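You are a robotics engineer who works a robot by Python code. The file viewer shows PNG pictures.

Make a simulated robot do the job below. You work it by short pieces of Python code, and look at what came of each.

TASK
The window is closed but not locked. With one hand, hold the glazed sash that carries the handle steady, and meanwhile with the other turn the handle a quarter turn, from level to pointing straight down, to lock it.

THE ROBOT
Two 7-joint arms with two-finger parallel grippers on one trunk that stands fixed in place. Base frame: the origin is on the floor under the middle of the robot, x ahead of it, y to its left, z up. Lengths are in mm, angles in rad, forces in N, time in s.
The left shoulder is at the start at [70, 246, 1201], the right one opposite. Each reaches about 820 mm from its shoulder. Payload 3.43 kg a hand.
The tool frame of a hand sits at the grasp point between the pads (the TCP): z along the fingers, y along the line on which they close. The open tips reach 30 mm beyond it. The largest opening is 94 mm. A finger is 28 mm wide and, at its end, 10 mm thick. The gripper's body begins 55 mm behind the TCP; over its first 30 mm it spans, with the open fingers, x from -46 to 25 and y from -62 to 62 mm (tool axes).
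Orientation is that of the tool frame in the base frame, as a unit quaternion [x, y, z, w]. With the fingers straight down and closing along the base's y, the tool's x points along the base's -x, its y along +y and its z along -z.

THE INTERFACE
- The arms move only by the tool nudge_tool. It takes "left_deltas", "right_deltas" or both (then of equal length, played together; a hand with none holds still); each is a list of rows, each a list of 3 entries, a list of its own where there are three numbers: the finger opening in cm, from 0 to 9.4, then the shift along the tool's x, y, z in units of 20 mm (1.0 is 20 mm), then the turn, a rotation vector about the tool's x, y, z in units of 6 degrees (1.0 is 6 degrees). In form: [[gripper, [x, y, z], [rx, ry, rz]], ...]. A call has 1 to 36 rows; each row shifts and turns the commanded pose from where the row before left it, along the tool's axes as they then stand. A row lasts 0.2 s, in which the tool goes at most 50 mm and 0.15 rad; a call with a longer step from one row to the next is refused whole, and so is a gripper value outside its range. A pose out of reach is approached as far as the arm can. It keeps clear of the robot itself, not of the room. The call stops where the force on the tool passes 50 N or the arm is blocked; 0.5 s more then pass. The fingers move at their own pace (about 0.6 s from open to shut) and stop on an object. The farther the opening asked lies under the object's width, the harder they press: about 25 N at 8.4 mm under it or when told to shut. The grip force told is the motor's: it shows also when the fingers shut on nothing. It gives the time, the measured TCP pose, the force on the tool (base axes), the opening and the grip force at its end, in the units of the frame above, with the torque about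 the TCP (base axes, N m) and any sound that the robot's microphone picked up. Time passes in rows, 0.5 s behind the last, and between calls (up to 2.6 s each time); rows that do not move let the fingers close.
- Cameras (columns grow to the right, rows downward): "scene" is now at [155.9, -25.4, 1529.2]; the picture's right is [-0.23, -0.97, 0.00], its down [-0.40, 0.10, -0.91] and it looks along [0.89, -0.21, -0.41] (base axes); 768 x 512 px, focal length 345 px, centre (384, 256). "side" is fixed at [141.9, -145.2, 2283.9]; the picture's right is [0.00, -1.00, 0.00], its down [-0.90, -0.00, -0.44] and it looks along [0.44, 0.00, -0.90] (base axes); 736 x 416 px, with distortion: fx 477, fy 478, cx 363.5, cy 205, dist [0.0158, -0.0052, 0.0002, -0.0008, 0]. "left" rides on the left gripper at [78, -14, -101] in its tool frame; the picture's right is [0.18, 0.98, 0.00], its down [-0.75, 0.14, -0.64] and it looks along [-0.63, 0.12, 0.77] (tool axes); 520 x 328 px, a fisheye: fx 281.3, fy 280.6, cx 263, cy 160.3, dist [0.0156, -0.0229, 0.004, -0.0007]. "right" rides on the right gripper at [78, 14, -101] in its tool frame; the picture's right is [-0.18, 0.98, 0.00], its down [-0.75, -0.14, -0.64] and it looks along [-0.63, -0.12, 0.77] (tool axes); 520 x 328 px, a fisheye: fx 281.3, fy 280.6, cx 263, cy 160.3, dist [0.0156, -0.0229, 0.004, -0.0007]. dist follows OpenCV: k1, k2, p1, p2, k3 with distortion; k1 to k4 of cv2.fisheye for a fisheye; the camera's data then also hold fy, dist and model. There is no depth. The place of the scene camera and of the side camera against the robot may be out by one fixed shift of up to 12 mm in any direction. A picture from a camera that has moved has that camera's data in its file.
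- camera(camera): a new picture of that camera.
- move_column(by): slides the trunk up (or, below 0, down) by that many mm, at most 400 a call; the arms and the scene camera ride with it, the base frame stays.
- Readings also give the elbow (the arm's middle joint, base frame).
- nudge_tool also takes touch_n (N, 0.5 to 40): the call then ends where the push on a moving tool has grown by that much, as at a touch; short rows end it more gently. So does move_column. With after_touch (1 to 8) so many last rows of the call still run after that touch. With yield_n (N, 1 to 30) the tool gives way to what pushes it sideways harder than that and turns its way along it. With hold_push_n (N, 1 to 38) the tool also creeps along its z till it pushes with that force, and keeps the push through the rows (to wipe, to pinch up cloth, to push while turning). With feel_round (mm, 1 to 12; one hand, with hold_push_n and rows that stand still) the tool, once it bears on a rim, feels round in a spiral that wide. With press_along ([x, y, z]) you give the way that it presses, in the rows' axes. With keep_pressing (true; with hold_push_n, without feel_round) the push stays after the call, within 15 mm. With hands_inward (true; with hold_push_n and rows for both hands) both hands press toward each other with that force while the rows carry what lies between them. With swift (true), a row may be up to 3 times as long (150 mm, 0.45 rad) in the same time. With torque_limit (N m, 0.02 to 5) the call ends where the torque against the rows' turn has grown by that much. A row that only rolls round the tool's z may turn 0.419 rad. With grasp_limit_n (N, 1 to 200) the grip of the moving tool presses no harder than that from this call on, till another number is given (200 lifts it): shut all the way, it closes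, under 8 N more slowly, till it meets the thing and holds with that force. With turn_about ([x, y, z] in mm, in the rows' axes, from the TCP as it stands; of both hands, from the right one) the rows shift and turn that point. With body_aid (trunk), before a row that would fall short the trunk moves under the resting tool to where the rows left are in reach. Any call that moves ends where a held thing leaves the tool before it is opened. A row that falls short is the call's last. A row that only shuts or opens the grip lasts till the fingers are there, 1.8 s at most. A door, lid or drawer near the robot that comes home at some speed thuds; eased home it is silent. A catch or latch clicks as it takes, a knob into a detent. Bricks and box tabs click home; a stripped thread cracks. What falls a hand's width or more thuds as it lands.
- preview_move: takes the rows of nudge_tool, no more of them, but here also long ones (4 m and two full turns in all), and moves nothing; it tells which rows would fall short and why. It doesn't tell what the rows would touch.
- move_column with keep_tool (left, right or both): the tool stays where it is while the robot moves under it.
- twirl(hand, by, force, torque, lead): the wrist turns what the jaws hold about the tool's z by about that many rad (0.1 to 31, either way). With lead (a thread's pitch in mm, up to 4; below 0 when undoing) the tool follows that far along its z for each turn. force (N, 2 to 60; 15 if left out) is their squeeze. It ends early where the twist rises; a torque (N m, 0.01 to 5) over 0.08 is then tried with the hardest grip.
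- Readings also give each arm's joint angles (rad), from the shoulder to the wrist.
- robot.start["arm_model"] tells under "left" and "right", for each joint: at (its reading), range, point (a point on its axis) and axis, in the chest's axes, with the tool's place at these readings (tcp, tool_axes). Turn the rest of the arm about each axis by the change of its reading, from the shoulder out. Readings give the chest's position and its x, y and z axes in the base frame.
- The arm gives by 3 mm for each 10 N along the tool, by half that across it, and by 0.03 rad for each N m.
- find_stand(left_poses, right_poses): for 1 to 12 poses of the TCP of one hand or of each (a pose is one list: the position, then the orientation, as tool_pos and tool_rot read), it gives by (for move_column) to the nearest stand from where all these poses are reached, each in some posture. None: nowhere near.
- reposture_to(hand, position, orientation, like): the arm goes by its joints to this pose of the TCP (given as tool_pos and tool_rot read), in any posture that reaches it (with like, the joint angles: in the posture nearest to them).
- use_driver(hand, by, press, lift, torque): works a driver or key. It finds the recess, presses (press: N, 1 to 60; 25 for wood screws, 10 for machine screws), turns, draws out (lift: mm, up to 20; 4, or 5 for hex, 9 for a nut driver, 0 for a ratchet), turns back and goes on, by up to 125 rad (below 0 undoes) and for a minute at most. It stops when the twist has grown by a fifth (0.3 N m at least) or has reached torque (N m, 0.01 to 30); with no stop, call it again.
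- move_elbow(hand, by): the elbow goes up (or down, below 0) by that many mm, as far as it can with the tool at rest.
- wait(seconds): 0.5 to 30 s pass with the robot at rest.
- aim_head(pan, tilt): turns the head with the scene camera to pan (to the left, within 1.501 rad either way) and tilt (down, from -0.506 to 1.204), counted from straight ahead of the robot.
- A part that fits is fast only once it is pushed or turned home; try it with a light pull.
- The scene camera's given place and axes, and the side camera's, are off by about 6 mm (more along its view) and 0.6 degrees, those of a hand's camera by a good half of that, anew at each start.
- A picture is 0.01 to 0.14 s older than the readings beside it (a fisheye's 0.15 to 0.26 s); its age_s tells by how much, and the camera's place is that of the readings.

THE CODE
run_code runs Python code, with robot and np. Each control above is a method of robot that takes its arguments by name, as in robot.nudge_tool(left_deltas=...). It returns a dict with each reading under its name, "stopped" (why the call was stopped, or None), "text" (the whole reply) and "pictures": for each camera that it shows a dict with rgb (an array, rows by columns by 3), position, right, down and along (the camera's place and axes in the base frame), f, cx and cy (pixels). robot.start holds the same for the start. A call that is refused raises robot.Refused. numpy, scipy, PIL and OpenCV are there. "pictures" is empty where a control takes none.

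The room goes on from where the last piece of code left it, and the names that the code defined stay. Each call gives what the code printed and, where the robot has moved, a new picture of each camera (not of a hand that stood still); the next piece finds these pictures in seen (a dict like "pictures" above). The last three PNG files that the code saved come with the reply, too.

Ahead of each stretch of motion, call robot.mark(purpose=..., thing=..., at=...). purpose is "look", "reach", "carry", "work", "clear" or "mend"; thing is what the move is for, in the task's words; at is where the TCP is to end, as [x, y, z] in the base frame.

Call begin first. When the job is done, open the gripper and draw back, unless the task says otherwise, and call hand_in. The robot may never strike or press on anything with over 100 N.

Request:
begin()

```text
The code runs in /workdir/runs/start0.
time: 0.0
left_tool_pos: [518.6, 246.6, 1219.1]
left_tool_rot: [0.0, 1.0, -0.001, -0.001]
left_force: [0.0, 0.2, -0.3]
left_wrist_torque: [0.01, 0.0, 0.01]
left_opening: 94.1
left_gripper_force: 0.1
left_joint angles: [2.726, 0.438, 0.45, 1.52, 2.063, 1.702, 3.009]
left_elbow: [200.8, 358.1, 1434.7]
right_tool_pos: [517.9, -246.1, 1218.9]
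right_tool_rot: [0.0, 1.0, 0.001, -0.001]
right_force: [1.7, 0.4, -0.9]
right_wrist_torque: [0.01, -0.02, 0.03]
right_opening: 94.2
right_gripper_force: 0.0
right_joint angles: [2.726, 0.44, 0.452, 1.52, 2.061, 1.703, 3.009]
right_elbow: [204.2, -359.3, 1436.5]
trunk travel left (down, up): [-781.0, 59.0]
chest position: [-0.3, 0.1, 1199.6]
chest axes: [[1.0, 0.0, -0.0001], [0.0, 1.0, 0.0], [0.0001, 0.0, 1.0]]
head pan, tilt: [-0.236, 0.421]
at 0 s; pictures: scene, right, left, side
```

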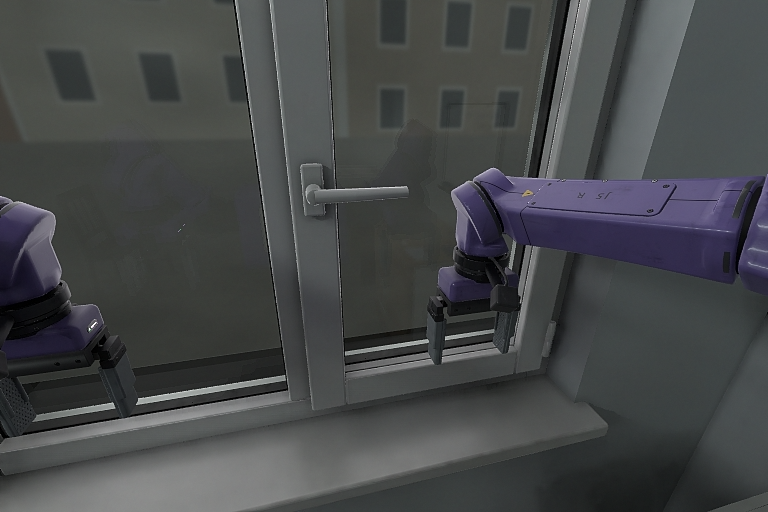

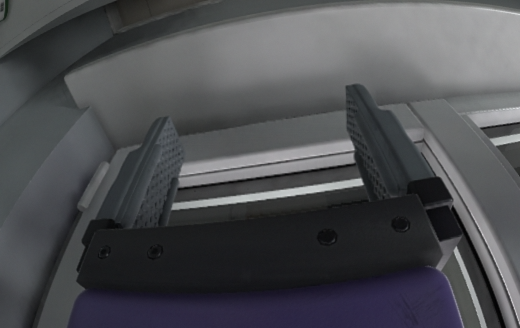

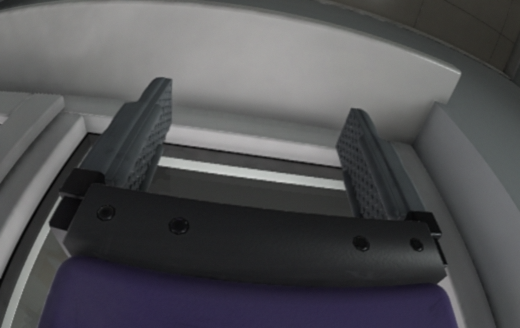

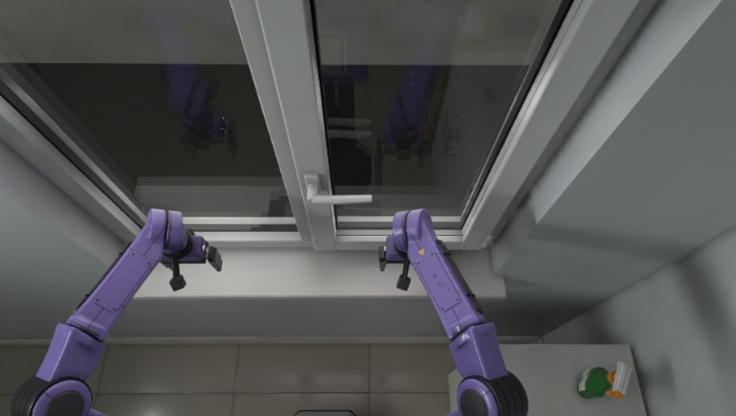

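```python
from PIL import Image
import cv2
print(robot.start.keys())
for k,p in robot.start['pictures'].items():
    print(k,{a:b for a,b in p.items() if a!='rgb'})
print(robot.start['arm_model'])
P=robot.start['pictures']
def crop(p,box,s,name,gain=1.0):
    im=Image.fromarray(np.clip(p['rgb'].astype(float)*gain,0,255).astype(np.uint8)).crop(box)
    im=im.resize((im.width*s,im.height*s),Image.BICUBIC); im.save(name)
crop(P['scene'],(280,140,430,240),7,'a.png',1.4)
crop(P['side'],(280,155,400,265),8,'b.png',1.4)
```

```text
dict_keys(['stopped', 'text', 'time', 'left_tool_pos', 'left_tool_rot', 'left_force', 'left_wrist_torque', 'left_opening', 'left_gripper_force', 'left_joint angles', 'left_elbow', 'right_tool_pos', 'right_tool_rot', 'right_force', 'right_wrist_torque', 'right_opening', 'right_gripper_force', 'right_joint angles', 'right_elbow', 'trunk travel left (down, up)', 'chest position', 'chest axes', 'head pan, tilt', 'pictures', 'arm_model'])
scene {'position': array([ 155.9,  -25.4, 1529.2]), 'right': array([-0.2335, -0.9724,  0.    ]), 'down': array([-0.3965,  0.0952, -0.9131]), 'along': array([ 0.8878, -0.2132, -0.4078]), 'f': 344.7, 'cx': 384.0, 'cy': 256.0, 'age_s': 0.114}
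right {'position': array([ 441.9, -231.1, 1318.6]), 'right': array([0.1845, 0.9828, 0.0043]), 'down': array([ 0.7509, -0.1438,  0.6446]), 'along': array([ 0.6341, -0.1157, -0.7645]), 'f': 281.3, 'cx': 263.0, 'cy': 160.3, 'fy': 280.6, 'dist': array([ 0.0156, -0.0229,  0.004 , -0.0007]), 'model': 'fisheye', 'age_s': 0.236}
left {'position': array([ 439.6,  233. , 1318.4]), 'right': array([-1.850e-01,  9.827e-01,  2.000e-04]), 'down': array([0.7535, 0.1417, 0.642 ]), 'along': array([ 0.631 ,  0.119 , -0.7666]), 'f': 281.3, 'cx': 263.0, 'cy': 160.3, 'fy': 280.6, 'dist': array([ 0.0156, -0.0229,  0.004 , -0.0007]), 'model': 'fisheye', 'age_s': 0.225}
side {'position': array([ 141.9, -145.2, 2283.9]), 'right': array([ 6.e-04, -1.e+00,  0.e+00]), 'down': array([-8.991e-01, -6.000e-04, -4.377e-01]), 'along': array([ 4.377e-01,  3.000e-04, -8.991e-01]), 'f': 477.0, 'cx': 363.5, 'cy': 205.0, 'fy': 478.0, 'dist': array([ 0.0158, -0.0052,  0.0002, -0.0008,  0.    ]), 'model': 'radial', 'age_s': 0.132}
{'left': {'at': [2.72603, 0.43878, 0.45029, 1.51983, 2.06298, 1.70205, 3.00912], 'range': [[-1.15192, 2.96706], [-0.40143, 2.56563], [-2.56563, 2.56563], [0.03491, 2.51327], [-2.86234, 2.86234], [-2.86234, 2.86234], [-3.00197, 3.00197]], 'point': [[69.8, 177.1, 0.1], [69.8, 246.3, 0.1], [101.6, 283.2, 72.0], [202.3, 357.6, 234.1], [309.8, 331.0, 242.7], [518.1, 246.4, 208.2], [518.1, 246.4, 153.2]], 'axis': [[0.0, -1.0, 0.0], [-0.9149, 0.0, 0.4036], [-0.3654, -0.4249, -0.8282], [0.2438, 0.815, -0.5257], [-0.9158, 0.3718, 0.1518], [-0.1148, 0.8586, 0.4996], [-0.0001, 0.0006, 1.0]], 'slides': [False, False, False, False, False, False, False], 'tcp': [518.1, 246.3, 18.2], 'tool_axes': [[-1.0, -0.0005, -0.0001], [-0.0005, 1.0, -0.0006], [0.0001, -0.0006, -1.0]]}, 'right': {'at': [2.72551,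 0.44052, 0.45256, 1.51966, 2.06176, 1.70274, 3.00947], 'range': [[-1.15192, 2.96706], [-0.40143, 2.56563], [-2.56563, 2.56563], [0.03491, 2.51327], [-2.86234, 2.86234], [-2.86234, 2.86234], [-3.00197, 3.00197]], 'point': [[69.8, -177.1, 0.1], [69.8, -246.3, 0.1], [101.6, -283.3, 71.9], [202.3, -358.0, 233.9], [309.7, -331.3, 242.7], [518.0, -246.4, 208.5], [518.0, -246.3, 153.5]], 'axis': [[0.0, -1.0, 0.0], [0.9147, 0.0, -0.404], [0.3655, -0.4264, 0.8274], [-0.2451, 0.8134, 0.5275], [0.9155, 0.3732, -0.1502], [0.1142, 0.8594, -0.4984], [0.0007, 0.002, -1.0]], 'slides': [False, False, False, False, False, False, False], 'tcp': [518.1, -246.0, 18.5], 'tool_axes': [[-1.0, -0.0001, -0.0007], [-0.0001, 1.0, 0.002], [0.0007, 0.002, -1.0]]}}
at 0 s; pictures: a.png, b.png
```

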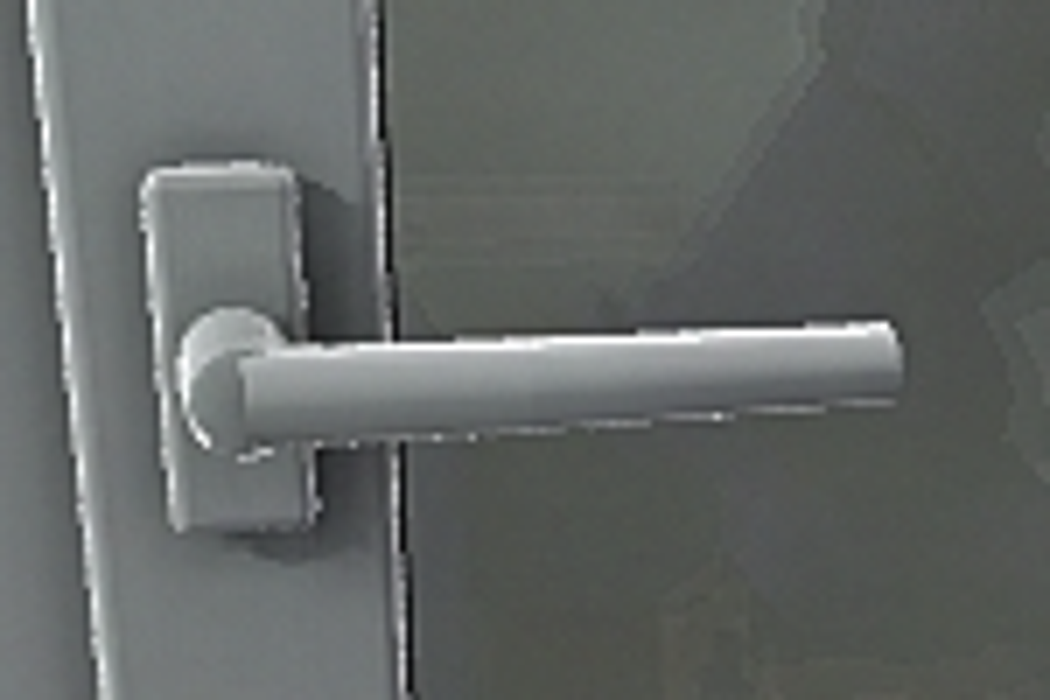

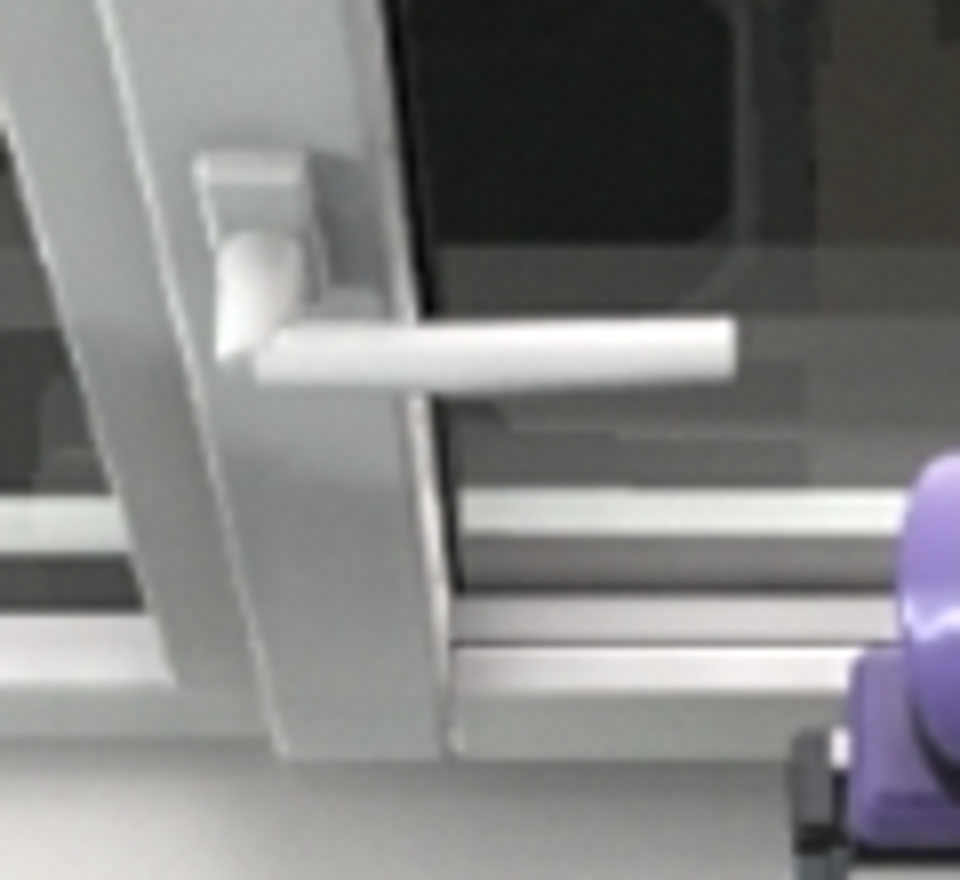

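```python
from scipy.spatial.transform import Rotation as Rot
def ray(p,u,v):
    # u,v in continuous coords (pixel edge = integer)
    K=np.array([[p['f'],0,p['cx']],[0,p.get('fy',p['f']),p['cy']],[0,0,1.]])
    m=p.get('model')
    pt=np.array([[[u,v]]],float)
    if m=='fisheye': x,y=cv2.fisheye.undistortPoints(pt,K,np.array(p['dist']))[0,0]
    elif m=='radial': x,y=cv2.undistortPoints(pt,K,np.array(p['dist']))[0,0]
    else: x,y=(u-p['cx'])/p['f'],(v-p['cy'])/p['f']
    d=x*np.array(p['right'])+y*np.array(p['down'])+np.array(p['along'])
    return np.array(p['position'],float),d/np.linalg.norm(d)
def proj(p,X):
    X=np.atleast_2d(X)-np.array(p['position'])
    C=np.stack([X@p['right'],X@p['down'],X@p['along']],1)
    K=np.array([[p['f'],0,p['cx']],[0,p.get('fy',p['f']),p['cy']],[0,0,1.]])
    m=p.get('model')
    if m=='fisheye': return cv2.fisheye.projectPoints(C[None],np.zeros(3),np.zeros(3),K,np.array(p['dist']))[0].reshape(-1,2)
    return cv2.projectPoints(C,np.zeros(3),np.zeros(3),K,np.array(p['dist']) if m else None)[0].reshape(-1,2)
def tri(*rs):
    A=np.zeros((3,3));b=np.zeros(3)
    for o,d in rs:
        M=np.eye(3)-np.outer(d,d);A+=M;b+=M@o
    X=np.linalg.solve(A,b)
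    return X.round(1),[round(float(np.linalg.norm(np.cross(X-o,d))),1) for o,d in rs]
S,D=P['scene'],P['side']
for n,a,b in [('tip',(408.1,191.7),(372.1,198.5)),('root',(315,197.1),(312.7,199.4)),('plateTL',(301.1,165.7),(305,178.1)),('plateTR',(321.9,165),(317.9,177.9)),('sashBL',(313,410),(315,249.6)),('stileBR',(346,405),(335.5,249.6)),('sill R',(607,427),(507,295))]:
    print(n,tri(ray(S,*a),ray(D,*b)))
crop(S,(260,320,620,450),3,'a.png',1.4)
crop(D,(280,190,530,310),4,'b.png',1.4)
crop(S,(200,0,440,420),2,'c.png',1.6)
```

```text
tip (array([ 576.3, -160.4, 1423.1]), [2.0, 2.0])
root (array([ 573.1,  -41.2, 1424.2]), [1.3, 1.3])
plateTL (array([ 603.6,  -28.1, 1457. ]), [0.9, 0.9])
plateTR (array([ 604.3,  -53.6, 1456.8]), [0.9, 0.9])
sashBL (array([ 610.3,   -9. , 1040.3]), [1.4, 1.4])
stileBR (array([ 612.1,  -66.1, 1035.6]), [0.9, 0.9])
sill R (array([ 505.9, -546.8,  966.3]), [3.4, 3.4])
at 0 s; pictures: a.png, b.png, c.png
```

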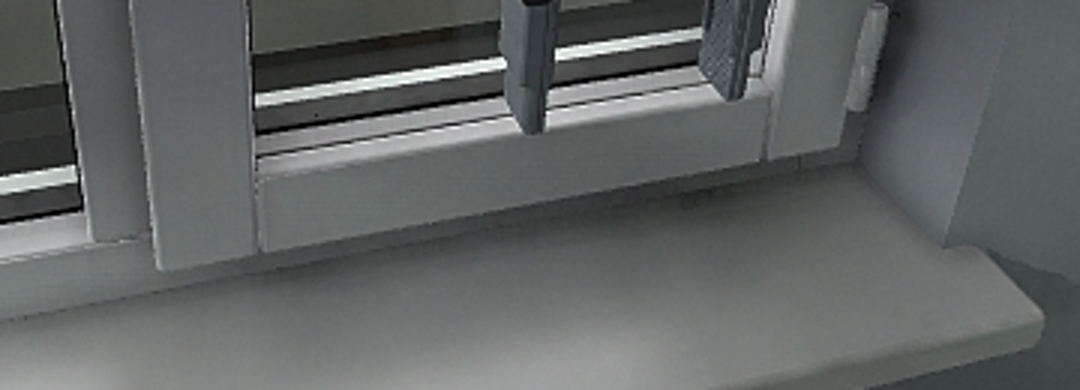

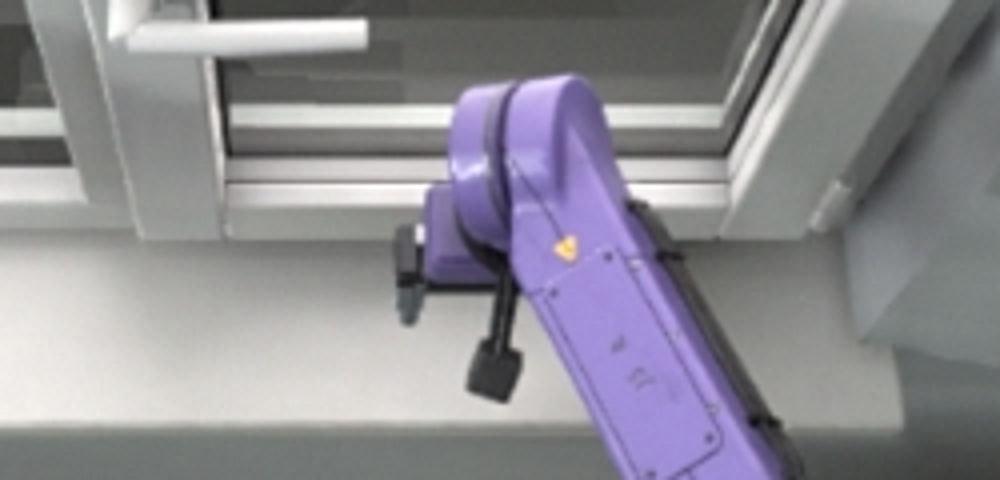

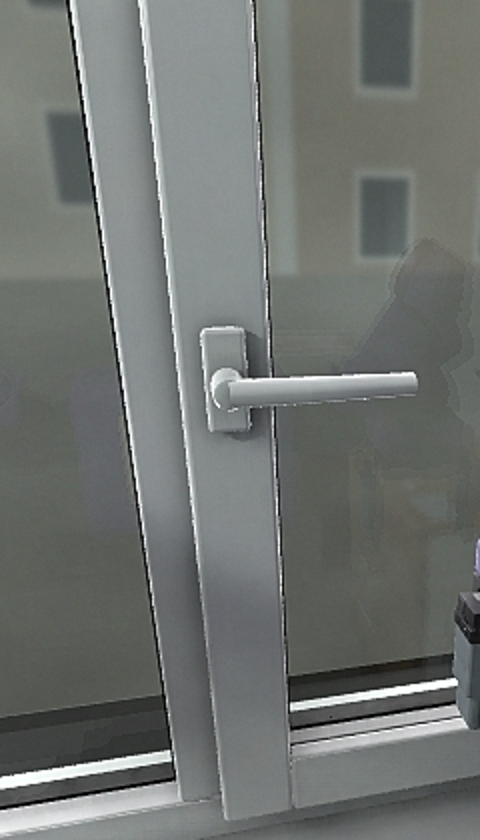

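```python
def onx(p,u,v,x):
    o,d=ray(p,u,v); return (o+d*(x-o[0])/d[0]).round(1)
for uv in [(270,0),(285.5,160),(298,280),(312,405),(328,0),(333.5,160),(338.5,280),(344,370)]:
    print(uv,onx(S,*uv,613))
from scipy.spatial.transform import Slerp
def RM(z,y):
    z=np.array(z,float);z/=np.linalg.norm(z);y=np.array(y,float);y-=z*(y@z);y/=np.linalg.norm(y)
    return Rot.from_matrix(np.stack([np.cross(y,z),y,z],1))
def rows_from(p0,R0,poses,grips):
    rows=[];p=np.array(p0,float);R=R0
    for (q,Q),g in zip(poses,grips):
        rows.append([float(g),(R.inv().apply(q-p)/20).tolist(),((R.inv()*Q).as_rotvec()/np.radians(6)).tolist()])
        p,R=np.array(q,float),Q
    return rows
def ease(n,a=0.25):
    t=(np.arange(n)+.5)/n; v=np.minimum(1,np.minimum(t,1-t)/a+0.1); s=np.cumsum(v); return s/s[-1]
def path(p0,R0,p1,R1,n,ctrl=None):
    p0=np.array(p0,float);p1=np.array(p1,float)
    c=(p0+p1)/2 if ctrl is None else np.array(ctrl,float)
    sl=Slerp([0,1],Rot.concatenate([R0,R1]))
    return [((1-s)**2*p0+2*s*(1-s)*c+s*s*p1,sl(min(s,1))) for s in ease(n)]
def pose(r,h): return np.array(r[h+'_tool_pos'],float),Rot.from_quat(r[h+'_tool_rot'])
st=robot.start
pr,Rr=pose(st,'right');pl,Rl=pose(st,'left')
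RA=RM([1,0,0],[0,0,-1]);RB=RM([1,0,0],[0,0,1])
AX=np.array([570,-41,1424.])
for nm,R1 in [('A',RA),('B',RB)]:
    ps=path(pr,Rr,[505,-116,1424],R1,20,ctrl=[480,-200,1330])
    ps+=[(np.array([570,-116,1424.]),R1)]
    for a in np.linspace(0,np.pi/2,10)[1:]:
        Q=Rot.from_rotvec([a,0,0]); ps.append((AX+Q.apply([0,-75,0]),Q*R1))
    try:
        r=robot.preview_move(right_deltas=rows_from(pr,Rr,ps,[6]*len(ps)));print(nm,r['text'])
    except robot.Refused as e: print(nm,e)
for z in (1170,1590):
  for yaw in (0,20):
    RL=RM([np.cos(np.radians(yaw)),-np.sin(np.radians(yaw)),0],[0,1,0])
    ps=path(pl,Rl,[580,-38,z],RL,20,ctrl=[490,80,z])
    r=robot.preview_move(left_deltas=rows_from(pl,Rl,ps,[0]*len(ps)));print(z,yaw,r['text'])
```

```text
(270, 0) [ 613.   -11.7 1627.3]
(285.5, 160) [ 613.    -9.  1463.3]
(298, 280) [ 613.    -7.5 1294.6]
(312, 405) [ 613.    -6.8 1049.8]
(328, 0) [ 613.   -72.6 1630.5]
(333.5, 160) [ 613.   -68.5 1461.2]
(338.5, 280) [ 613.   -65.5 1287.4]
(344, 370) [ 613.   -65.6 1115.2]
A right hand would fall short: row 7, 8, 9, 30 (row 7: joint 1, 7 at its end (1 is at the shoulder); short by 7.0 mm and 0.07 rad; another posture of the arm reaches the last pose; with body_aid the robot looks for a place from which the rows are in reach)
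B right hand would fall short: row 5, 6, 7, 8, 9, 10, 11, 12, 13, 14, 15, 16, 17, 18, 19, 20, 21, 22, 23, 24, 25, 26, 27, 28, 29, 30 (row 5: joint 1, 7 at its end (1 is at the shoulder); short by 15.0 mm and 0.14 rad; another posture of the arm reaches the last pose; with body_aid the robot looks for a place from which the rows are in reach)
1170 0 left hand would fall short: row 5, 6, 7, 8, 9, 10, 11, 12, 13, 14, 15, 16, 17, 18, 19, 20 (row 5: joint 1, 7 at its end (1 is at the shoulder); short by 10.0 mm and 0.052 rad; another posture of the arm reaches the last pose; with body_aid the robot looks for a place from which the rows are in reach)
1170 20 left hand would fall short: row 5, 6, 7, 8, 9, 10, 11, 12, 13, 14, 15, 16, 17, 18, 19 (row 5: joint 1, 7 at its end (1 is at the shoulder); short by 8.0 mm and 0.035 rad; another posture of the arm reaches the last pose; with body_aid the robot looks for a place from which the rows are in reach)
1590 0 left hand would fall short: row 5, 6, 7, 8, 9, 10, 11, 12, 13, 14, 15, 16, 17, 18, 19 (row 5: joint 1, 7 at its end (1 is at the shoulder); short by 9.0 mm and 0.017 rad; another posture of the arm reaches the last pose; with body_aid the robot looks for a place from which the rows are in reach)
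1590 20 left hand would fall short: row 6, 7, 8, 9, 11, 12, 13, 14, 15, 16, 17, 18, 20 (row 6: joint 1, 7 at its end (1 is at the shoulder); short by 10.0 mm and 0.035 rad; another posture of the arm reaches the last pose; with body_aid the robot looks for a place from which the rows are in reach)
at 0 s; pictures: scene, side
```

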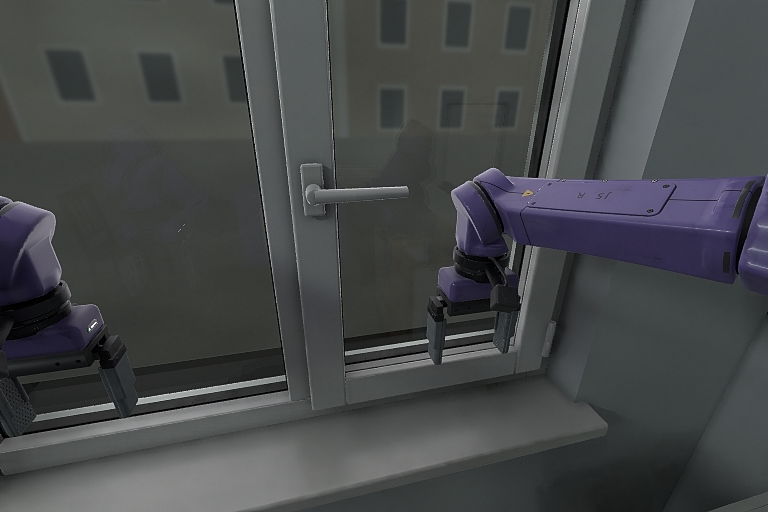

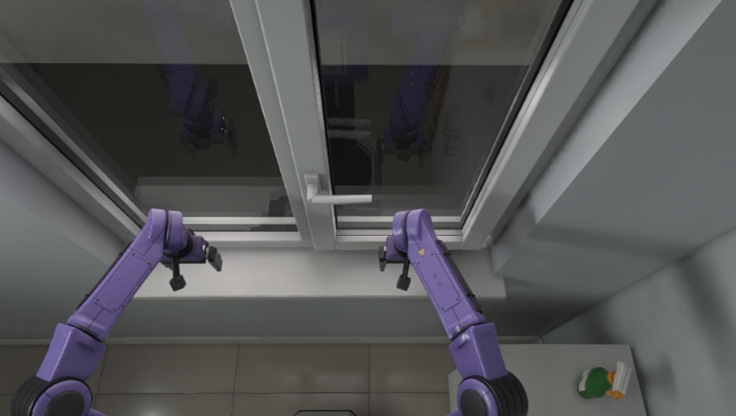

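```python
from scipy.optimize import least_squares
AM=robot.start['arm_model']; CH=np.array(st['chest position'],float)
def fk(h,q,ch=None):
    ch=CH if ch is None else ch
    m=AM[h];R=np.eye(3);t=np.zeros(3);pts=[]
    for i in range(7):
        p=np.array(m['point'][i]);a=np.array(m['axis'][i]);a/=np.linalg.norm(a)
        pts.append(R@p+t+ch)
        Q=Rot.from_rotvec(a*(q[i]-m['at'][i])).as_matrix()
        t=R@(p-Q@p)+t;R=R@Q
    T=np.array(m['tool_axes']).T
    return R@np.array(m['tcp'])+t+ch,Rot.from_matrix(R@T),np.array(pts)
def ik(h,p,R,q0,w=0.3,ch=None,elz=None,marg=0.0):
    rg=np.array(AM[h]['range']);lo,hi=rg[:,0]+marg,rg[:,1]-marg
    q0=np.clip(q0,lo+1e-4,hi-1e-4)
    def f(q):
        a,B,pts=fk(h,q,ch)
        e=[a-p,300*(R.inv()*B).as_rotvec(),w*(q-q0)]
        if elz is not None: e.append([0.05*(pts[3][2]-elz)])
        return np.concatenate(e)
    s=least_squares(f,q0,bounds=(lo,hi),max_nfev=60)
    return s.x,np.linalg.norm(s.fun[:6])
np.set_printoptions(precision=2,suppress=True,linewidth=160)
qr=np.array(st['right_joint angles']);ql=np.array(st['left_joint angles'])
print(fk('right',qr)[0],fk('left',ql)[0])
rng=np.random.default_rng(0)
def allsol(h,p,R,elzs=(1400,1300,1200,1100)):
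    for elz in elzs:
        out=[]
        for q0 in ([2.2,.8,.5,1.7,2,1,2],[2.2,.8,.5,1.7,-1,-1,0],[1.5,.8,.5,1.7,1,1,-2],[1.5,.8,.5,1.7,-2,-1,-2],[1.5,.8,.5,1.7,0,1,2]):
            q,e=ik(h,np.array(p,float),R,np.array(q0,float),w=0.01,elz=elz)
            if e<1 and not any(np.abs(q-o).max()<0.2 for o in out): out.append(q);print('  ',elz,q,fk(h,q)[2][3])
Q=Rot.from_rotvec([np.pi/2,0,0])
print('A start');allsol('right',[570,-116,1424],RA)
print('A end');allsol('right',[570,-41,1349],Q*RA)
for z in (1170,1590):
    print('left',z);allsol('left',[583,-38,z],RM([1,-.3,0],[0,1,0]))
```

```text
[ 517.73 -246.09 1218.12] [ 517.77  246.33 1217.68]
A start
   1400 [2.58 0.67 1.15 1.94 0.44 1.29 2.77] [ 209.47 -404.26 1400.  ]
   1400 [ 2.58  0.67  1.15  1.94 -1.98 -1.29  0.35] [ 209.43 -404.29 1400.  ]
   1300 [1.98 0.71 1.81 1.94 0.08 1.63 2.31] [ 285.55 -413.39 1300.  ]
   1300 [ 1.98  0.71  1.81  1.94 -2.09 -1.63  0.14] [ 285.51 -413.44 1300.  ]
   1200 [ 1.49  0.48  2.35  1.94 -0.31  1.85  1.84] [ 336.36 -362.28 1200.  ]
   1200 [ 1.49  0.48  2.35  1.94 -2.28 -1.85 -0.13] [ 336.33 -362.35 1200.  ]
   1100 [ 1.31  0.28  2.57  1.94 -0.53  1.91  1.58] [ 349.3  -310.24 1151.73]
   1100 [ 1.31  0.28  2.57  1.94 -2.44 -1.91 -0.33] [ 349.28 -310.3  1151.7 ]
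A end
   1400 [ 2.44  0.45  1.16  1.95 -2.04 -1.49  2.23] [ 254.32 -348.25 1400.  ]
   1400 [ 2.44  0.45  1.16  1.95  0.23  1.49 -1.78] [ 254.35 -348.2  1400.  ]
   1300 [ 1.95  0.53  1.64  1.95 -2.18 -1.75  2.  ] [ 314.64 -366.77 1300.  ]
   1300 [ 1.95  0.53  1.64  1.95 -0.12  1.75 -2.22] [ 314.67 -366.72 1300.  ]
   1200 [ 1.52  0.42  2.06  1.95 -2.39 -1.89  1.73] [ 345.   -339.95 1200.  ]
   1200 [ 1.52  0.42  2.06  1.95 -0.46  1.89 -2.62] [ 345.02 -339.89 1200.  ]
   1100 [ 1.14  0.13  2.42  1.95 -2.73 -1.88  1.31] [ 342.37 -263.22 1100.  ]
   1100 [ 1.17  0.15  2.4   1.95 -0.77  1.88 -3.  ] [ 344.   -270.04 1106.06]
left 1170
   1400 [ 2.41  0.01  0.72  1.94 -0.08  1.3  -0.97] [ 279.94  229.22 1400.  ]
   1400 [ 2.69 -0.4   0.49  1.94 -2.44 -1.12 -2.96] [ 206.67  120.44 1423.35]
   1300 [ 1.98  0.34  1.1   1.94 -0.31  1.41 -1.51] [ 332.97  318.65 1300.  ]
   1300 [ 2.69 -0.4   0.49  1.94 -2.44 -1.12 -2.96] [ 206.84  120.45 1423.25]
   1200 [ 1.58  0.45  1.48  1.94 -0.46  1.41 -1.88] [ 342.96  345.98 1200.  ]
   1200 [ 2.69 -0.4   0.49  1.93 -2.44 -1.12 -2.96] [ 207.02  120.45 1423.14]
   1100 [ 1.17  0.41  1.86  1.94 -0.58  1.36 -2.22] [ 327.57  336.71 1100.  ]
   1100 [ 2.69 -0.4   0.49  1.93 -2.44 -1.12 -2.96] [ 207.19  120.45 1423.03]
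left 1590
   1400 [ 2.31  0.17  1.78  1.12 -1.82 -1.2   1.24] [ 279.76  265.51 1400.  ]
   1400 [ 2.31  0.17  1.78  1.12  0.66  1.2  -2.56] [ 279.76  265.51 1400.  ]
   1300 [ 1.89 -0.13  2.57  1.12 -2.36 -1.55  0.98] [ 332.29  193.87 1313.17]
   1300 [ 1.93 -0.07  2.47  1.12 -0.03  1.52 -3.  ] [ 330.36  207.15 1322.6 ]
   1200 [ 1.89 -0.13  2.57  1.12 -2.36 -1.55  0.98] [ 332.47  194.   1312.8 ]
   1200 [ 1.93 -0.07  2.47  1.12 -0.03  1.52 -3.  ] [ 330.59  207.09 1322.09]
   1100 [ 1.89 -0.13  2.57  1.12 -2.36 -1.55  0.98] [ 332.65  194.12 1312.44]
   1100 [ 1.93 -0.07  2.47  1.12 -0.04  1.52 -3.  ] [ 330.82  207.02 1321.58]
at 0 s; pictures: none, as the robot has not moved
```

```python
print('L B start');allsol('left',[570,-116,1424],RB,(1400,1330,1260))
print('L B end');allsol('left',[570,-41,1349],Q*RB,(1400,1330,1260))
for yaw in (0,15):
    print('R hold',yaw);allsol('right',[583,-38,1170],RM([1,np.tan(np.radians(yaw)),0],[0,0,-1]),(1350,1280,1200))
def turn(AX,r,R1,n):
    return [(AX+Rot.from_rotvec([a,0,0]).apply([0,-r,0]),Rot.from_rotvec([a,0,0])*R1) for a in np.linspace(0,np.pi/2,n+1)[1:]]
ps=path(pl,Rl,[505,-116,1424],RB,20,ctrl=[490,40,1370])+[(np.array([570,-116,1424.]),RB)]+turn(AX,75,RB,10)
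print(robot.preview_move(left_deltas=rows_from(pl,Rl,ps,[6]*len(ps)))['text'])
q=ql.copy()
for p,R in ps:
    q,e=ik('left',p,R,q,w=1);print(p,q,round(e,1),fk('left',q)[2][3])
```

```text
L B start
   1400 [ 2.36 -0.05  1.39  1.34  0.35  1.57  2.67] [ 275.99  202.35 1400.  ]
   1400 [ 2.36 -0.05  1.39  1.34 -1.86 -1.57  0.46] [ 275.99  202.36 1400.  ]
   1330 [ 2.02 -0.05  1.76  1.34 -0.13  1.8   2.33] [ 325.87  201.76 1330.  ]
   1330 [ 2.02 -0.05  1.76  1.34 -2.15 -1.8   0.31] [ 325.87  201.77 1330.  ]
   1260 [ 1.73 -0.16  2.08  1.34 -0.54  1.89  2.03] [ 345.08  174.9  1260.  ]
   1260 [ 1.73 -0.16  2.08  1.34 -2.47 -1.89  0.1 ] [ 345.08  174.91 1260.  ]
L B end
   1400 [2.37 0.2  1.24 1.74 0.24 1.59 1.32] [ 278.68  275.03 1400.  ]
   1400 [ 2.37  0.2   1.24  1.74 -1.96 -1.59 -0.88] [ 278.68  275.03 1400.  ]
   1330 [ 2.04  0.25  1.55  1.74 -0.09  1.8   0.99] [ 326.07  289.86 1330.  ]
   1330 [ 2.04  0.25  1.55  1.74 -2.11 -1.8  -1.03] [ 326.07  289.87 1330.  ]
   1260 [ 1.76  0.22  1.82  1.74 -0.38  1.91  0.7 ] [ 352.03  281.55 1260.  ]
   1260 [ 1.76  0.22  1.82  1.74 -2.29 -1.91 -1.2 ] [ 352.03  281.56 1260.  ]
R hold 0
   1350 [ 1.97  0.43  1.11  2.01 -0.36  1.76  3.  ] [ 327.07 -342.68 1294.79]
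   1350 [ 2.19  0.3   0.91  2.01 -2.31 -1.69  1.13] [ 310.59 -309.3  1350.  ]
   1350 [ 2.22  0.28  0.88  2.01 -0.17  1.67 -3.  ] [ 307.39 -303.18 1357.36]
   1280 [ 1.91  0.45  1.16  2.01 -0.4   1.77  2.95] [ 329.7  -348.88 1280.  ]
   1280 [ 1.91  0.45  1.16  2.01 -2.45 -1.77  0.9 ] [ 329.67 -348.94 1280.  ]
   1280 [ 2.22  0.28  0.88  2.01 -0.17  1.67 -3.  ] [ 307.51 -303.31 1357.13]
   1200 [ 1.58  0.53  1.47  2.01 -0.59  1.79  2.67] [ 334.16 -367.22 1200.  ]
   1200 [ 1.58  0.53  1.47  2.01 -2.62 -1.79  0.64] [ 334.14 -367.27 1200.  ]
   1200 [ 2.22  0.28  0.88  2.01 -0.17  1.67 -3.  ] [ 307.64 -303.45 1356.88]
R hold 15
   1350 [ 1.77  0.67  1.28  2.09 -0.42  1.34  3.  ] [ 311.05 -403.19 1240.93]
   1350 [ 2.23  0.44  0.83  2.09 -2.7  -1.34  1.05] [ 295.6 -351.  1350. ]
   1350 [ 2.23  0.44  0.83  2.09 -0.31  1.34 -2.84] [ 295.63 -350.95 1350.  ]
   1280 [ 1.77  0.67  1.28  2.09 -0.42  1.34  3.  ] [ 311.04 -403.34 1240.4 ]
   1280 [ 1.95  0.61  1.11  2.09 -2.77 -1.35  0.77] [ 308.69 -391.23 1280.  ]
   1280 [ 2.09  0.54  0.97  2.09 -0.35  1.35 -3.  ] [ 304.1  -375.31 1313.66]
   1200 [ 1.58  0.7   1.47  2.09 -0.45  1.33  2.86] [ 310.37 -409.53 1200.  ]
   1200 [ 1.58  0.7   1.47  2.09 -2.84 -1.33  0.47] [ 310.33 -409.58 1200.  ]
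   1200 [ 2.09  0.55  0.97  2.09 -0.35  1.34 -3.  ] [ 304.19 -375.54 1313.22]
left hand would fall short: row 8, 9, 10, 11, 12 (row 8: joint 1, 7 at its end (1 is at the shoulder); short by 27.0 mm and 0.14 rad; another posture of the arm reaches the last pose; with body_aid the robot looks for a place from which the rows are in reach)
[ 517.89  241.44 1222.86] [2.74 0.42 0.45 1.52 2.07 1.7  3.  ] 0.0 [ 200.08  351.79 1437.49]
[ 516.52  231.18 1230.28] [2.77 0.38 0.44 1.53 2.09 1.67 3.  ] 0.0 [ 194.65  340.96 1444.84]
[ 514.56  215.89 1241.19] [2.81 0.32 0.45 1.55 2.11 1.64 3.  ] 0.0 [ 186.51  325.37 1454.21]
[ 512.13  195.74 1255.31] [2.85 0.25 0.46 1.57 2.12 1.6  3.  ] 0.0 [ 175.78  305.8  1464.04]
[ 509.41  170.9  1272.28] [2.9  0.18 0.48 1.59 2.12 1.55 3.  ] 0.0 [ 162.83  283.29 1472.88]
[ 507.03  146.46 1288.49] [2.95 0.11 0.52 1.59 2.1  1.52 3.  ] 0.0 [ 150.67  262.87 1478.7 ]
[ 504.98  122.42 1303.95] [2.97 0.07 0.58 1.58 2.05 1.51 3.  ] 2.2 [ 144.38  249.27 1480.92]
[ 503.28   98.77 1318.65] [2.97 0.04 0.65 1.57 1.95 1.52 3.  ] 5.3 [ 143.09  241.25 1481.23]
[ 501.92   75.51 1332.59] [2.97 0.02 0.73 1.55 1.85 1.53 3.  ] 6.9 [ 141.74  233.24 1481.32]
[ 500.9    52.65 1345.78] [ 2.97 -0.    0.79  1.54  1.75  1.53  3.  ] 7.4 [ 140.4   225.06 1481.16]
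[ 500.22   30.19 1358.2 ] [ 2.97 -0.03  0.84  1.54  1.66  1.52  3.  ] 7.3 [ 139.11  216.71 1480.72]
[ 499.88    8.12 1369.87] [2.78 0.08 1.09 1.56 1.22 1.72 3.  ] 0.0 [ 183.98  242.63 1467.24]
[ 499.88  -13.56 1380.79] [2.8  0.03 1.1  1.55 1.17 1.68 2.99] 0.0 [ 179.45  229.65 1468.64]
[ 500.23  -34.84 1390.94] [ 2.81 -0.01  1.11  1.55  1.11  1.62  2.98] 0.0 [ 175.71  218.08 1469.17]
[ 500.91  -55.72 1400.34] [ 2.82 -0.04  1.11  1.54  1.06  1.56  2.98] 0.0 [ 172.9   207.89 1469.  ]
[ 501.93  -76.21 1408.99] [ 2.83 -0.07  1.11  1.54  1.    1.5   2.97] 0.0 [ 171.12  198.99 1468.26]
[ 503.    -92.32 1415.35] [ 2.83 -0.09  1.11  1.54  0.94  1.45  2.98] 0.0 [ 170.49  192.7  1467.31]
[ 503.94 -104.23 1419.81] [ 2.83 -0.11  1.11  1.54  0.9   1.41  2.98] 0.0 [ 170.5   188.42 1466.41]
[ 504.63 -112.09 1422.63] [ 2.82 -0.12  1.11  1.53  0.87  1.38  2.98] 0.0 [ 170.75  185.75 1465.73]
[ 505. -116. 1424.] [ 2.82 -0.12  1.1   1.53  0.86  1.36  2.99] 0.0 [ 170.94  184.48 1465.36]
[ 570. -116. 1424.] [ 2.68 -0.17  1.04  1.34  0.82  1.26  2.96] 0.0 [ 208.99  172.27 1444.13]
[ 570.   -115.08 1412.27] [ 2.69 -0.18  1.01  1.37  0.83  1.24  2.85] 0.0 [ 205.33  169.77 1445.42]
[ 570.   -112.33 1400.82] [ 2.71 -0.19  0.98  1.41  0.84  1.22  2.75] 0.0 [ 201.23  168.11 1447.12]
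[ 570.   -107.83 1389.95] [ 2.73 -0.19  0.95  1.45  0.85  1.2   2.65] 0.0 [ 196.65  167.16 1449.21]
[ 570.   -101.68 1379.92] [ 2.76 -0.2   0.92  1.49  0.85  1.18  2.55] 0.0 [ 191.54  166.81 1451.63]
[ 570.    -94.03 1370.97] [ 2.78 -0.2   0.88  1.53  0.85  1.16  2.45] 0.0 [ 185.87  166.95 1454.34]
[ 570.    -85.08 1363.32] [ 2.81 -0.2   0.85  1.58  0.86  1.13  2.35] 0.0 [ 179.62  167.45 1457.26]
[ 570.    -75.05 1357.17] [ 2.84 -0.2   0.82  1.62  0.86  1.1   2.25] 0.0 [ 172.79  168.21 1460.31]
[ 570.    -64.18 1352.67] [ 2.87 -0.2   0.79  1.67  0.86  1.07  2.15] 0.0 [ 165.37  169.11 1463.39]
[ 570.    -52.73 1349.92] [ 2.9  -0.2   0.76  1.71  0.86  1.03  2.04] 0.0 [ 157.39  170.02 1466.42]
[ 570.  -41. 1349.] [ 2.93 -0.2   0.72  1.74  0.87  0.99  1.93] 0.0 [ 148.89  170.81 1469.3 ]
at 0 s; pictures: scene, side
```

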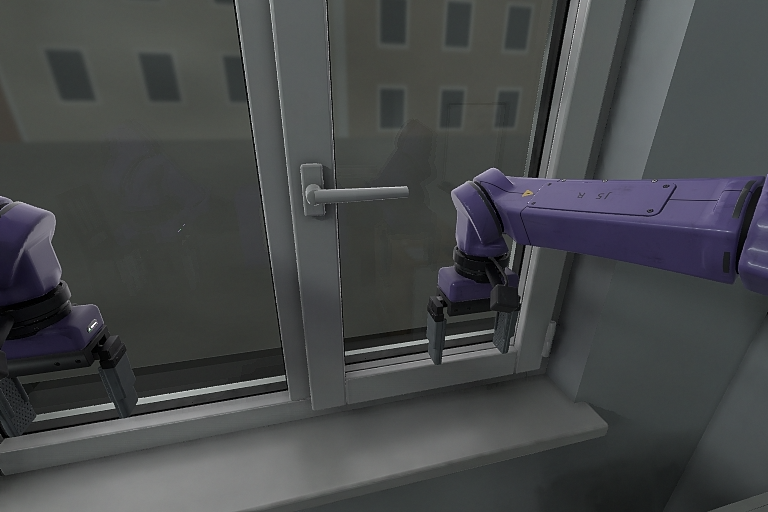

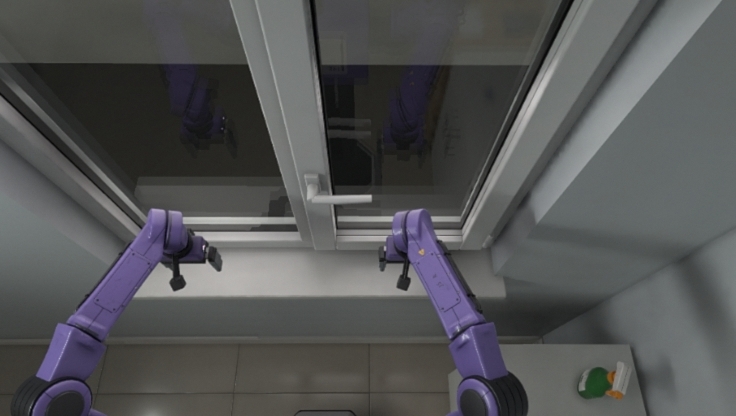

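```python
def toolpts(h,p,R,op):
    L=[[sx*14,sy*(op/2+10),30] for sx in(-1,1) for sy in(-1,1)]+[[x,y,z] for x in(-46,25) for y in(-62,62) for z in(-55,-85)]+[[78,(14 if h=='right' else -14),-101]]
    return p+R.apply(np.array(L,float))
def jpath(h,q0,q1,p0,p1,ctrl,R1,n):
    out=[]
    for s in ease(n):
        _,R,_=fk(h,q0+(q1-q0)*s)
        out.append(((1-s)**2*p0+2*s*(1-s)*np.array(ctrl)+s*s*p1,R))
    out[-1]=(p1,R1);return out
yaw=np.radians(8);zr=np.array([np.cos(yaw),np.sin(yaw),0])
RH=RM(zr,[0,0,-1])*Rot.from_rotvec([0,0,-np.radians(30)])
print(RH.as_matrix())
PH=np.array([555,-42,1160.]); PL=np.array([505,-116,1424.])
q1r,e=ik('right',PH,RH,np.array([1.9,.5,1.1,2,-.4,1.5,2.5]),w=.01,elz=1300);print(q1r,e)
q1l,e=ik('left',PL,RB,np.array([2.36,0,1.39,1.34,.35,1.57,2.67]),w=.01,elz=1400);print(q1l,e)
N=18
psr=jpath('right',qr,q1r,pr,PH,[505,-130,1165],RH,N)
psl=jpath('left',ql,q1l,pl,PL,[495,90,1400],RB,N)
for h,ps,q in(('right',psr,qr.copy()),('left',psl,ql.copy())):
    for p,R in ps:
        q,e=ik(h,p,R,q,w=1);pts=fk(h,q)[2];print(h,p,q,round(e,1),pts[3].round(),pts[5].round(),toolpts(h,p,R,94)[:,0].max().round())
rr=rows_from(pr,Rr,psr,np.linspace(9.4,0,N)); rl=rows_from(pl,Rl,psl,np.linspace(9.4,6,N))
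for rows in(rr,rl):print(max(np.linalg.norm(r[1]) for r in rows)*20,max(np.linalg.norm(r[2]) for r in rows)*np.radians(6))
print(robot.preview_move(left_deltas=rl,right_deltas=rr)['text'])
```

```text
[[ 0.12  0.07  0.99]
 [-0.86 -0.5   0.14]
 [ 0.5  -0.87 -0.  ]]
[ 2.02  0.52  1.04  2.16 -0.41  1.64  2.58] 1.2939135160533355e-07
[2.34 0.   1.55 1.53 0.18 1.85 2.55] 3.2064659236195653e-07
right [ 517.53 -242.69 1217.33] [2.73 0.42 0.45 1.52 2.05 1.71 3.  ] 0.0 [ 203. -352. 1436.] [ 517. -237. 1407.] 565.0
right [ 516.87 -235.73 1214.16] [2.72 0.38 0.46 1.53 2.02 1.7  2.98] 0.0 [ 205. -340. 1439.] [ 516. -218. 1403.] 567.0
right [ 516.08 -225.3  1209.54] [2.72 0.32 0.47 1.55 1.98 1.7  2.95] 0.0 [ 208. -323. 1444.] [ 512. -190. 1396.] 570.0
right [ 515.43 -211.52 1203.67] [2.72 0.24 0.49 1.58 1.93 1.68 2.92] 0.0 [ 210. -301. 1449.] [ 505. -155. 1385.] 573.0
right [ 515.27 -196.08 1197.43] [2.73 0.16 0.51 1.62 1.87 1.65 2.89] 0.0 [ 210. -278. 1453.] [ 493. -119. 1370.] 574.0
right [ 515.72 -180.9  1191.67] [2.74 0.09 0.53 1.67 1.8  1.6  2.87] 0.0 [ 208. -258. 1456.] [ 478.  -88. 1353.] 574.0
right [ 516.78 -166.01 1186.38] [2.75 0.03 0.56 1.72 1.74 1.54 2.87] 0.0 [ 204. -240. 1458.] [ 461.  -62. 1335.] 571.0
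right [ 518.45 -151.38 1181.57] [ 2.77 -0.02  0.58  1.78  1.66  1.47  2.88] 0.0 [ 199. -225. 1460.] [ 441.  -42. 1317.] 575.0
right [ 520.72 -137.02 1177.22] [ 2.79 -0.06  0.6   1.85  1.57  1.39  2.91] 0.0 [ 193. -213. 1461.] [ 422.  -29. 1298.] 580.0
right [ 523.61 -122.94 1173.36] [ 2.81 -0.09  0.62  1.91  1.47  1.3   2.96] 0.0 [ 187. -202. 1463.] [ 403.  -22. 1280.] 584.0
right [ 527.11 -109.14 1169.97] [ 2.76 -0.03  0.68  1.98  1.21  1.34  3.  ] 0.0 [ 200. -218. 1459.] [ 386.  -20. 1261.] 587.0
right [ 531.23  -95.6  1167.05] [2.67 0.05 0.75 2.04 0.91 1.43 3.  ] 0.0 [ 221. -242. 1448.] [ 372.  -24. 1243.] 588.0
right [ 535.95  -82.34 1164.61] [2.6  0.11 0.77 2.1  0.64 1.48 3.  ] 0.0 [ 237. -258. 1438.] [ 363.  -31. 1224.] 587.0
right [ 541.28  -69.35 1162.64] [2.54 0.16 0.77 2.14 0.38 1.51 3.  ] 0.0 [ 251. -271. 1425.] [ 358.  -42. 1204.] 586.0
right [ 546.46  -58.17 1161.31] [2.48 0.19 0.76 2.16 0.15 1.53 3.  ] 0.0 [ 264. -282. 1413.] [ 358.  -52. 1187.] 584.0
right [ 550.64  -49.96 1160.55] [ 2.43  0.22  0.74  2.17 -0.02  1.55  3.  ] 0.0 [ 274. -290. 1402.] [ 361.  -61. 1173.] 584.0
right [ 553.54  -44.59 1160.16] [ 2.39  0.24  0.73  2.16 -0.14  1.55  3.  ] 0.0 [ 280. -295. 1394.] [ 365.  -66. 1164.] 587.0
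right [ 555.  -42. 1160.] [ 2.38  0.25  0.73  2.16 -0.2   1.56  3.  ] 0.0 [ 283. -298. 1390.] [ 367.  -68. 1160.] 590.0
left [ 517.91  241.98 1224.39] [2.73 0.42 0.46 1.51 2.05 1.71 2.99] 0.0 [ 201.  351. 1437.] [ 516.  237. 1414.] 565.0
left [ 516.55  232.44 1235.03] [2.75 0.38 0.47 1.51 2.03 1.73 2.96] 0.0 [ 198.  340. 1443.] [ 510.  218. 1424.] 565.0
left [ 514.6   217.83 1250.58] [2.78 0.32 0.49 1.51 2.   1.74 2.91] 0.0 [ 193.  324. 1452.] [ 501.  190. 1438.] 565.0
left [ 512.21  197.95 1270.38] [2.81 0.25 0.52 1.51 1.95 1.76 2.85] 0.0 [ 185.  303. 1461.] [ 486.  154. 1453.] 564.0
left [ 509.8   174.85 1291.5 ] [2.85 0.18 0.56 1.51 1.91 1.75 2.79] 0.0 [ 175.  281. 1469.] [ 468.  116. 1467.] 561.0
left [ 507.71  151.27 1311.1 ] [2.89 0.11 0.6  1.5  1.87 1.74 2.74] 0.0 [ 165.  262. 1474.] [ 448.   81. 1477.] 555.0
left [ 505.95  127.21 1329.18] [2.93 0.06 0.64 1.51 1.83 1.71 2.7 ] 0.0 [ 154.  246. 1478.] [ 427.   50. 1484.] 556.0
left [ 504.51  102.67 1345.74] [2.96 0.01 0.69 1.51 1.79 1.66 2.67] 0.0 [ 144.  232. 1481.] [ 406.   22. 1487.] 558.0
left [ 503.4    77.65 1360.78] [2.97 0.01 0.76 1.52 1.69 1.63 2.67] 0.0 [ 141.  228. 1481.] [ 386.   -2. 1487.] 558.0
left [ 502.62   52.15 1374.29] [ 2.97 -0.    0.83  1.53  1.59  1.6   2.68] 0.0 [ 139.  224. 1481.] [ 368.  -23. 1485.] 558.0
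left [ 502.16   26.17 1386.28] [ 2.97 -0.02  0.89  1.54  1.5   1.55  2.69] 0.0 [ 138.  219. 1481.] [ 351.  -41. 1481.] 556.0
left [ 502.03   -0.28 1396.74] [ 2.97 -0.03  0.93  1.55  1.42  1.49  2.73] 0.0 [ 137.  213. 1481.] [ 338.  -56. 1474.] 554.0
left [ 502.22  -27.22 1405.69] [ 2.97 -0.06  0.96  1.56  1.34  1.42  2.78] 0.0 [ 136.  205. 1480.] [ 327.  -71. 1465.] 550.0
left [ 502.74  -54.64 1413.11] [ 2.97 -0.09  0.98  1.56  1.26  1.34  2.86] 0.0 [ 135.  195. 1479.] [ 320.  -84. 1454.] 546.0
left [ 503.46  -79.1  1418.37] [ 2.96 -0.13  0.99  1.56  1.18  1.28  2.93] 0.0 [ 136.  185. 1476.] [ 316.  -97. 1443.] 542.0
left [ 504.17  -97.6  1421.53] [ 2.96 -0.16  0.99  1.55  1.11  1.24  3.  ] 0.0 [ 137.  176. 1474.] [ 315. -106. 1434.] 538.0
left [ 504.71 -109.95 1423.26] [ 2.88 -0.14  1.06  1.54  0.96  1.31  3.  ] 0.0 [ 157.  181. 1469.] [ 315. -113. 1427.] 536.0
left [ 505. -116. 1424.] [ 2.85 -0.13  1.08  1.53  0.89  1.34  3.  ] 0.0 [ 165.  182. 1467.] [ 315. -116. 1424.] 535.0
16.657828772673238 0.1882501365734441
31.397022912610623 0.16990756495516213
every row is in reach
at 0 s; pictures: scene, side
```

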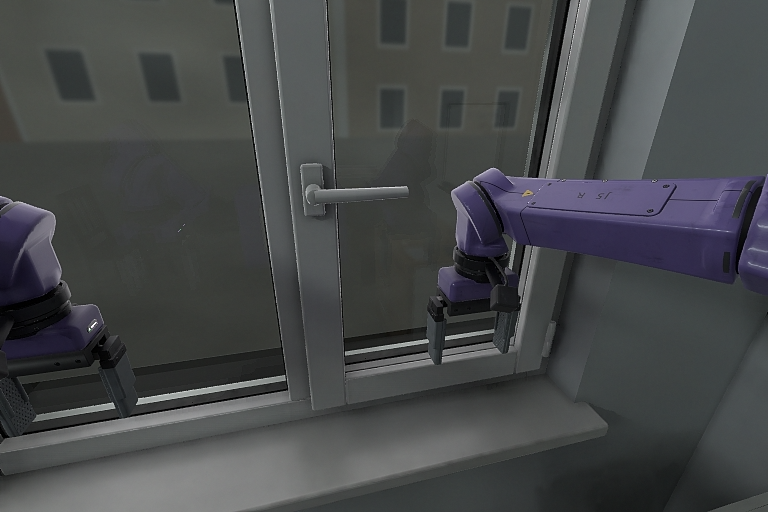

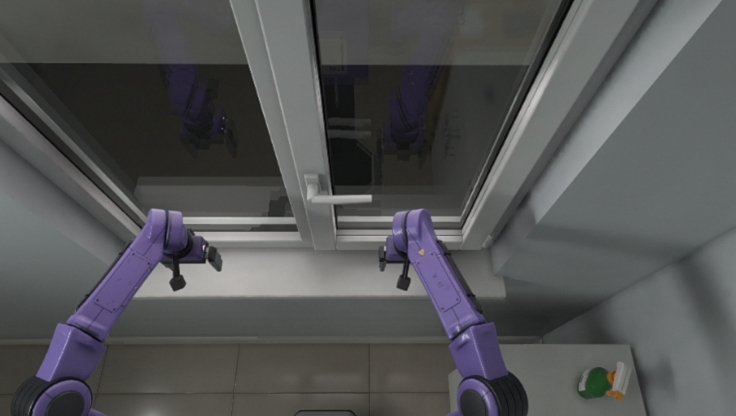

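```python
from PIL import ImageDraw
def over(p,pts,box,s,name,gain=1.5):
    im=Image.fromarray(np.clip(p['rgb'].astype(float)*gain,0,255).astype(np.uint8)).crop(box)
    im=im.resize((im.width*s,im.height*s),Image.BICUBIC);d=ImageDraw.Draw(im)
    for u,v in proj(p,np.array(pts,float)):
        x,y=(u-box[0])*s,(v-box[1])*s;d.ellipse([x-2,y-2,x+2,y+2],fill='red')
    im.save(name)
tr=toolpts('right',pr,Rr,94);tl=toolpts('left',pl,Rl,94)
over(S,tr,(410,250,540,380),6,'a.png',2)
over(D,np.vstack([tr,tl]),(150,200,450,310),4,'b.png',1.6)
PH=np.array([552,-42,1160.]); PL=np.array([505,-116,1424.]);N=24
psr=jpath('right',qr,q1r,pr,PH,[490,-140,1165],RH,N)
psl=jpath('left',ql,q1l,pl,PL,[455,70,1400],RB,N)
gr=np.clip(np.linspace(9.4,-2,N),0,9.4); gl=np.clip(np.linspace(9.4,0,N),5.5,9.4)
rr=rows_from(pr,Rr,psr,gr); rl=rows_from(pl,Rl,psl,gl)
for rows in(rr,rl):print(max(np.linalg.norm(r[1]) for r in rows)*20,max(np.linalg.norm(r[2]) for r in rows)*np.radians(6))
print([toolpts('left',p,R,g*10)[:,0].max().round() for (p,R),g in zip(psl,gl)])
print([toolpts('right',p,R,g*10)[:,0].max().round() for (p,R),g in zip(psr,gr)])
e_l=[(np.array([570,-116,1424.]),RB)]+turn(AX,75,RB,10); e_r=[(np.array([583,-38,1160.]),RH)]*11
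print(robot.preview_move(left_deltas=rows_from(pl,Rl,psl+e_l,list(gl)+[2]*11),right_deltas=rows_from(pr,Rr,psr+e_r,list(gr)+[0]*11))['text'])
```

```text
12.025858741340363 0.1410276670201973
25.132065507888743 0.12808625539274532
[np.float64(564.0), np.float64(563.0), np.float64(561.0), np.float64(559.0), np.float64(555.0), np.float64(550.0), np.float64(545.0), np.float64(538.0), np.float64(532.0), np.float64(529.0), np.float64(529.0), np.float64(529.0), np.float64(529.0), np.float64(529.0), np.float64(530.0), np.float64(530.0), np.float64(531.0), np.float64(531.0), np.float64(532.0), np.float64(533.0), np.float64(533.0), np.float64(534.0), np.float64(535.0), np.float64(535.0)]
[np.float64(564.0), np.float64(565.0), np.float64(566.0), np.float64(567.0), np.float64(569.0), np.float64(569.0), np.float64(569.0), np.float64(567.0), np.float64(564.0), np.float64(561.0), np.float64(555.0), np.float64(555.0), np.float64(557.0), np.float64(558.0), np.float64(560.0), np.float64(562.0), np.float64(564.0), np.float64(566.0), np.float64(569.0), np.float64(573.0), np.float64(577.0), np.float64(580.0), np.float64(583.0), np.float64(584.0)]
every row is in reach
at 0 s; pictures: scene, side, a.png, b.png
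```

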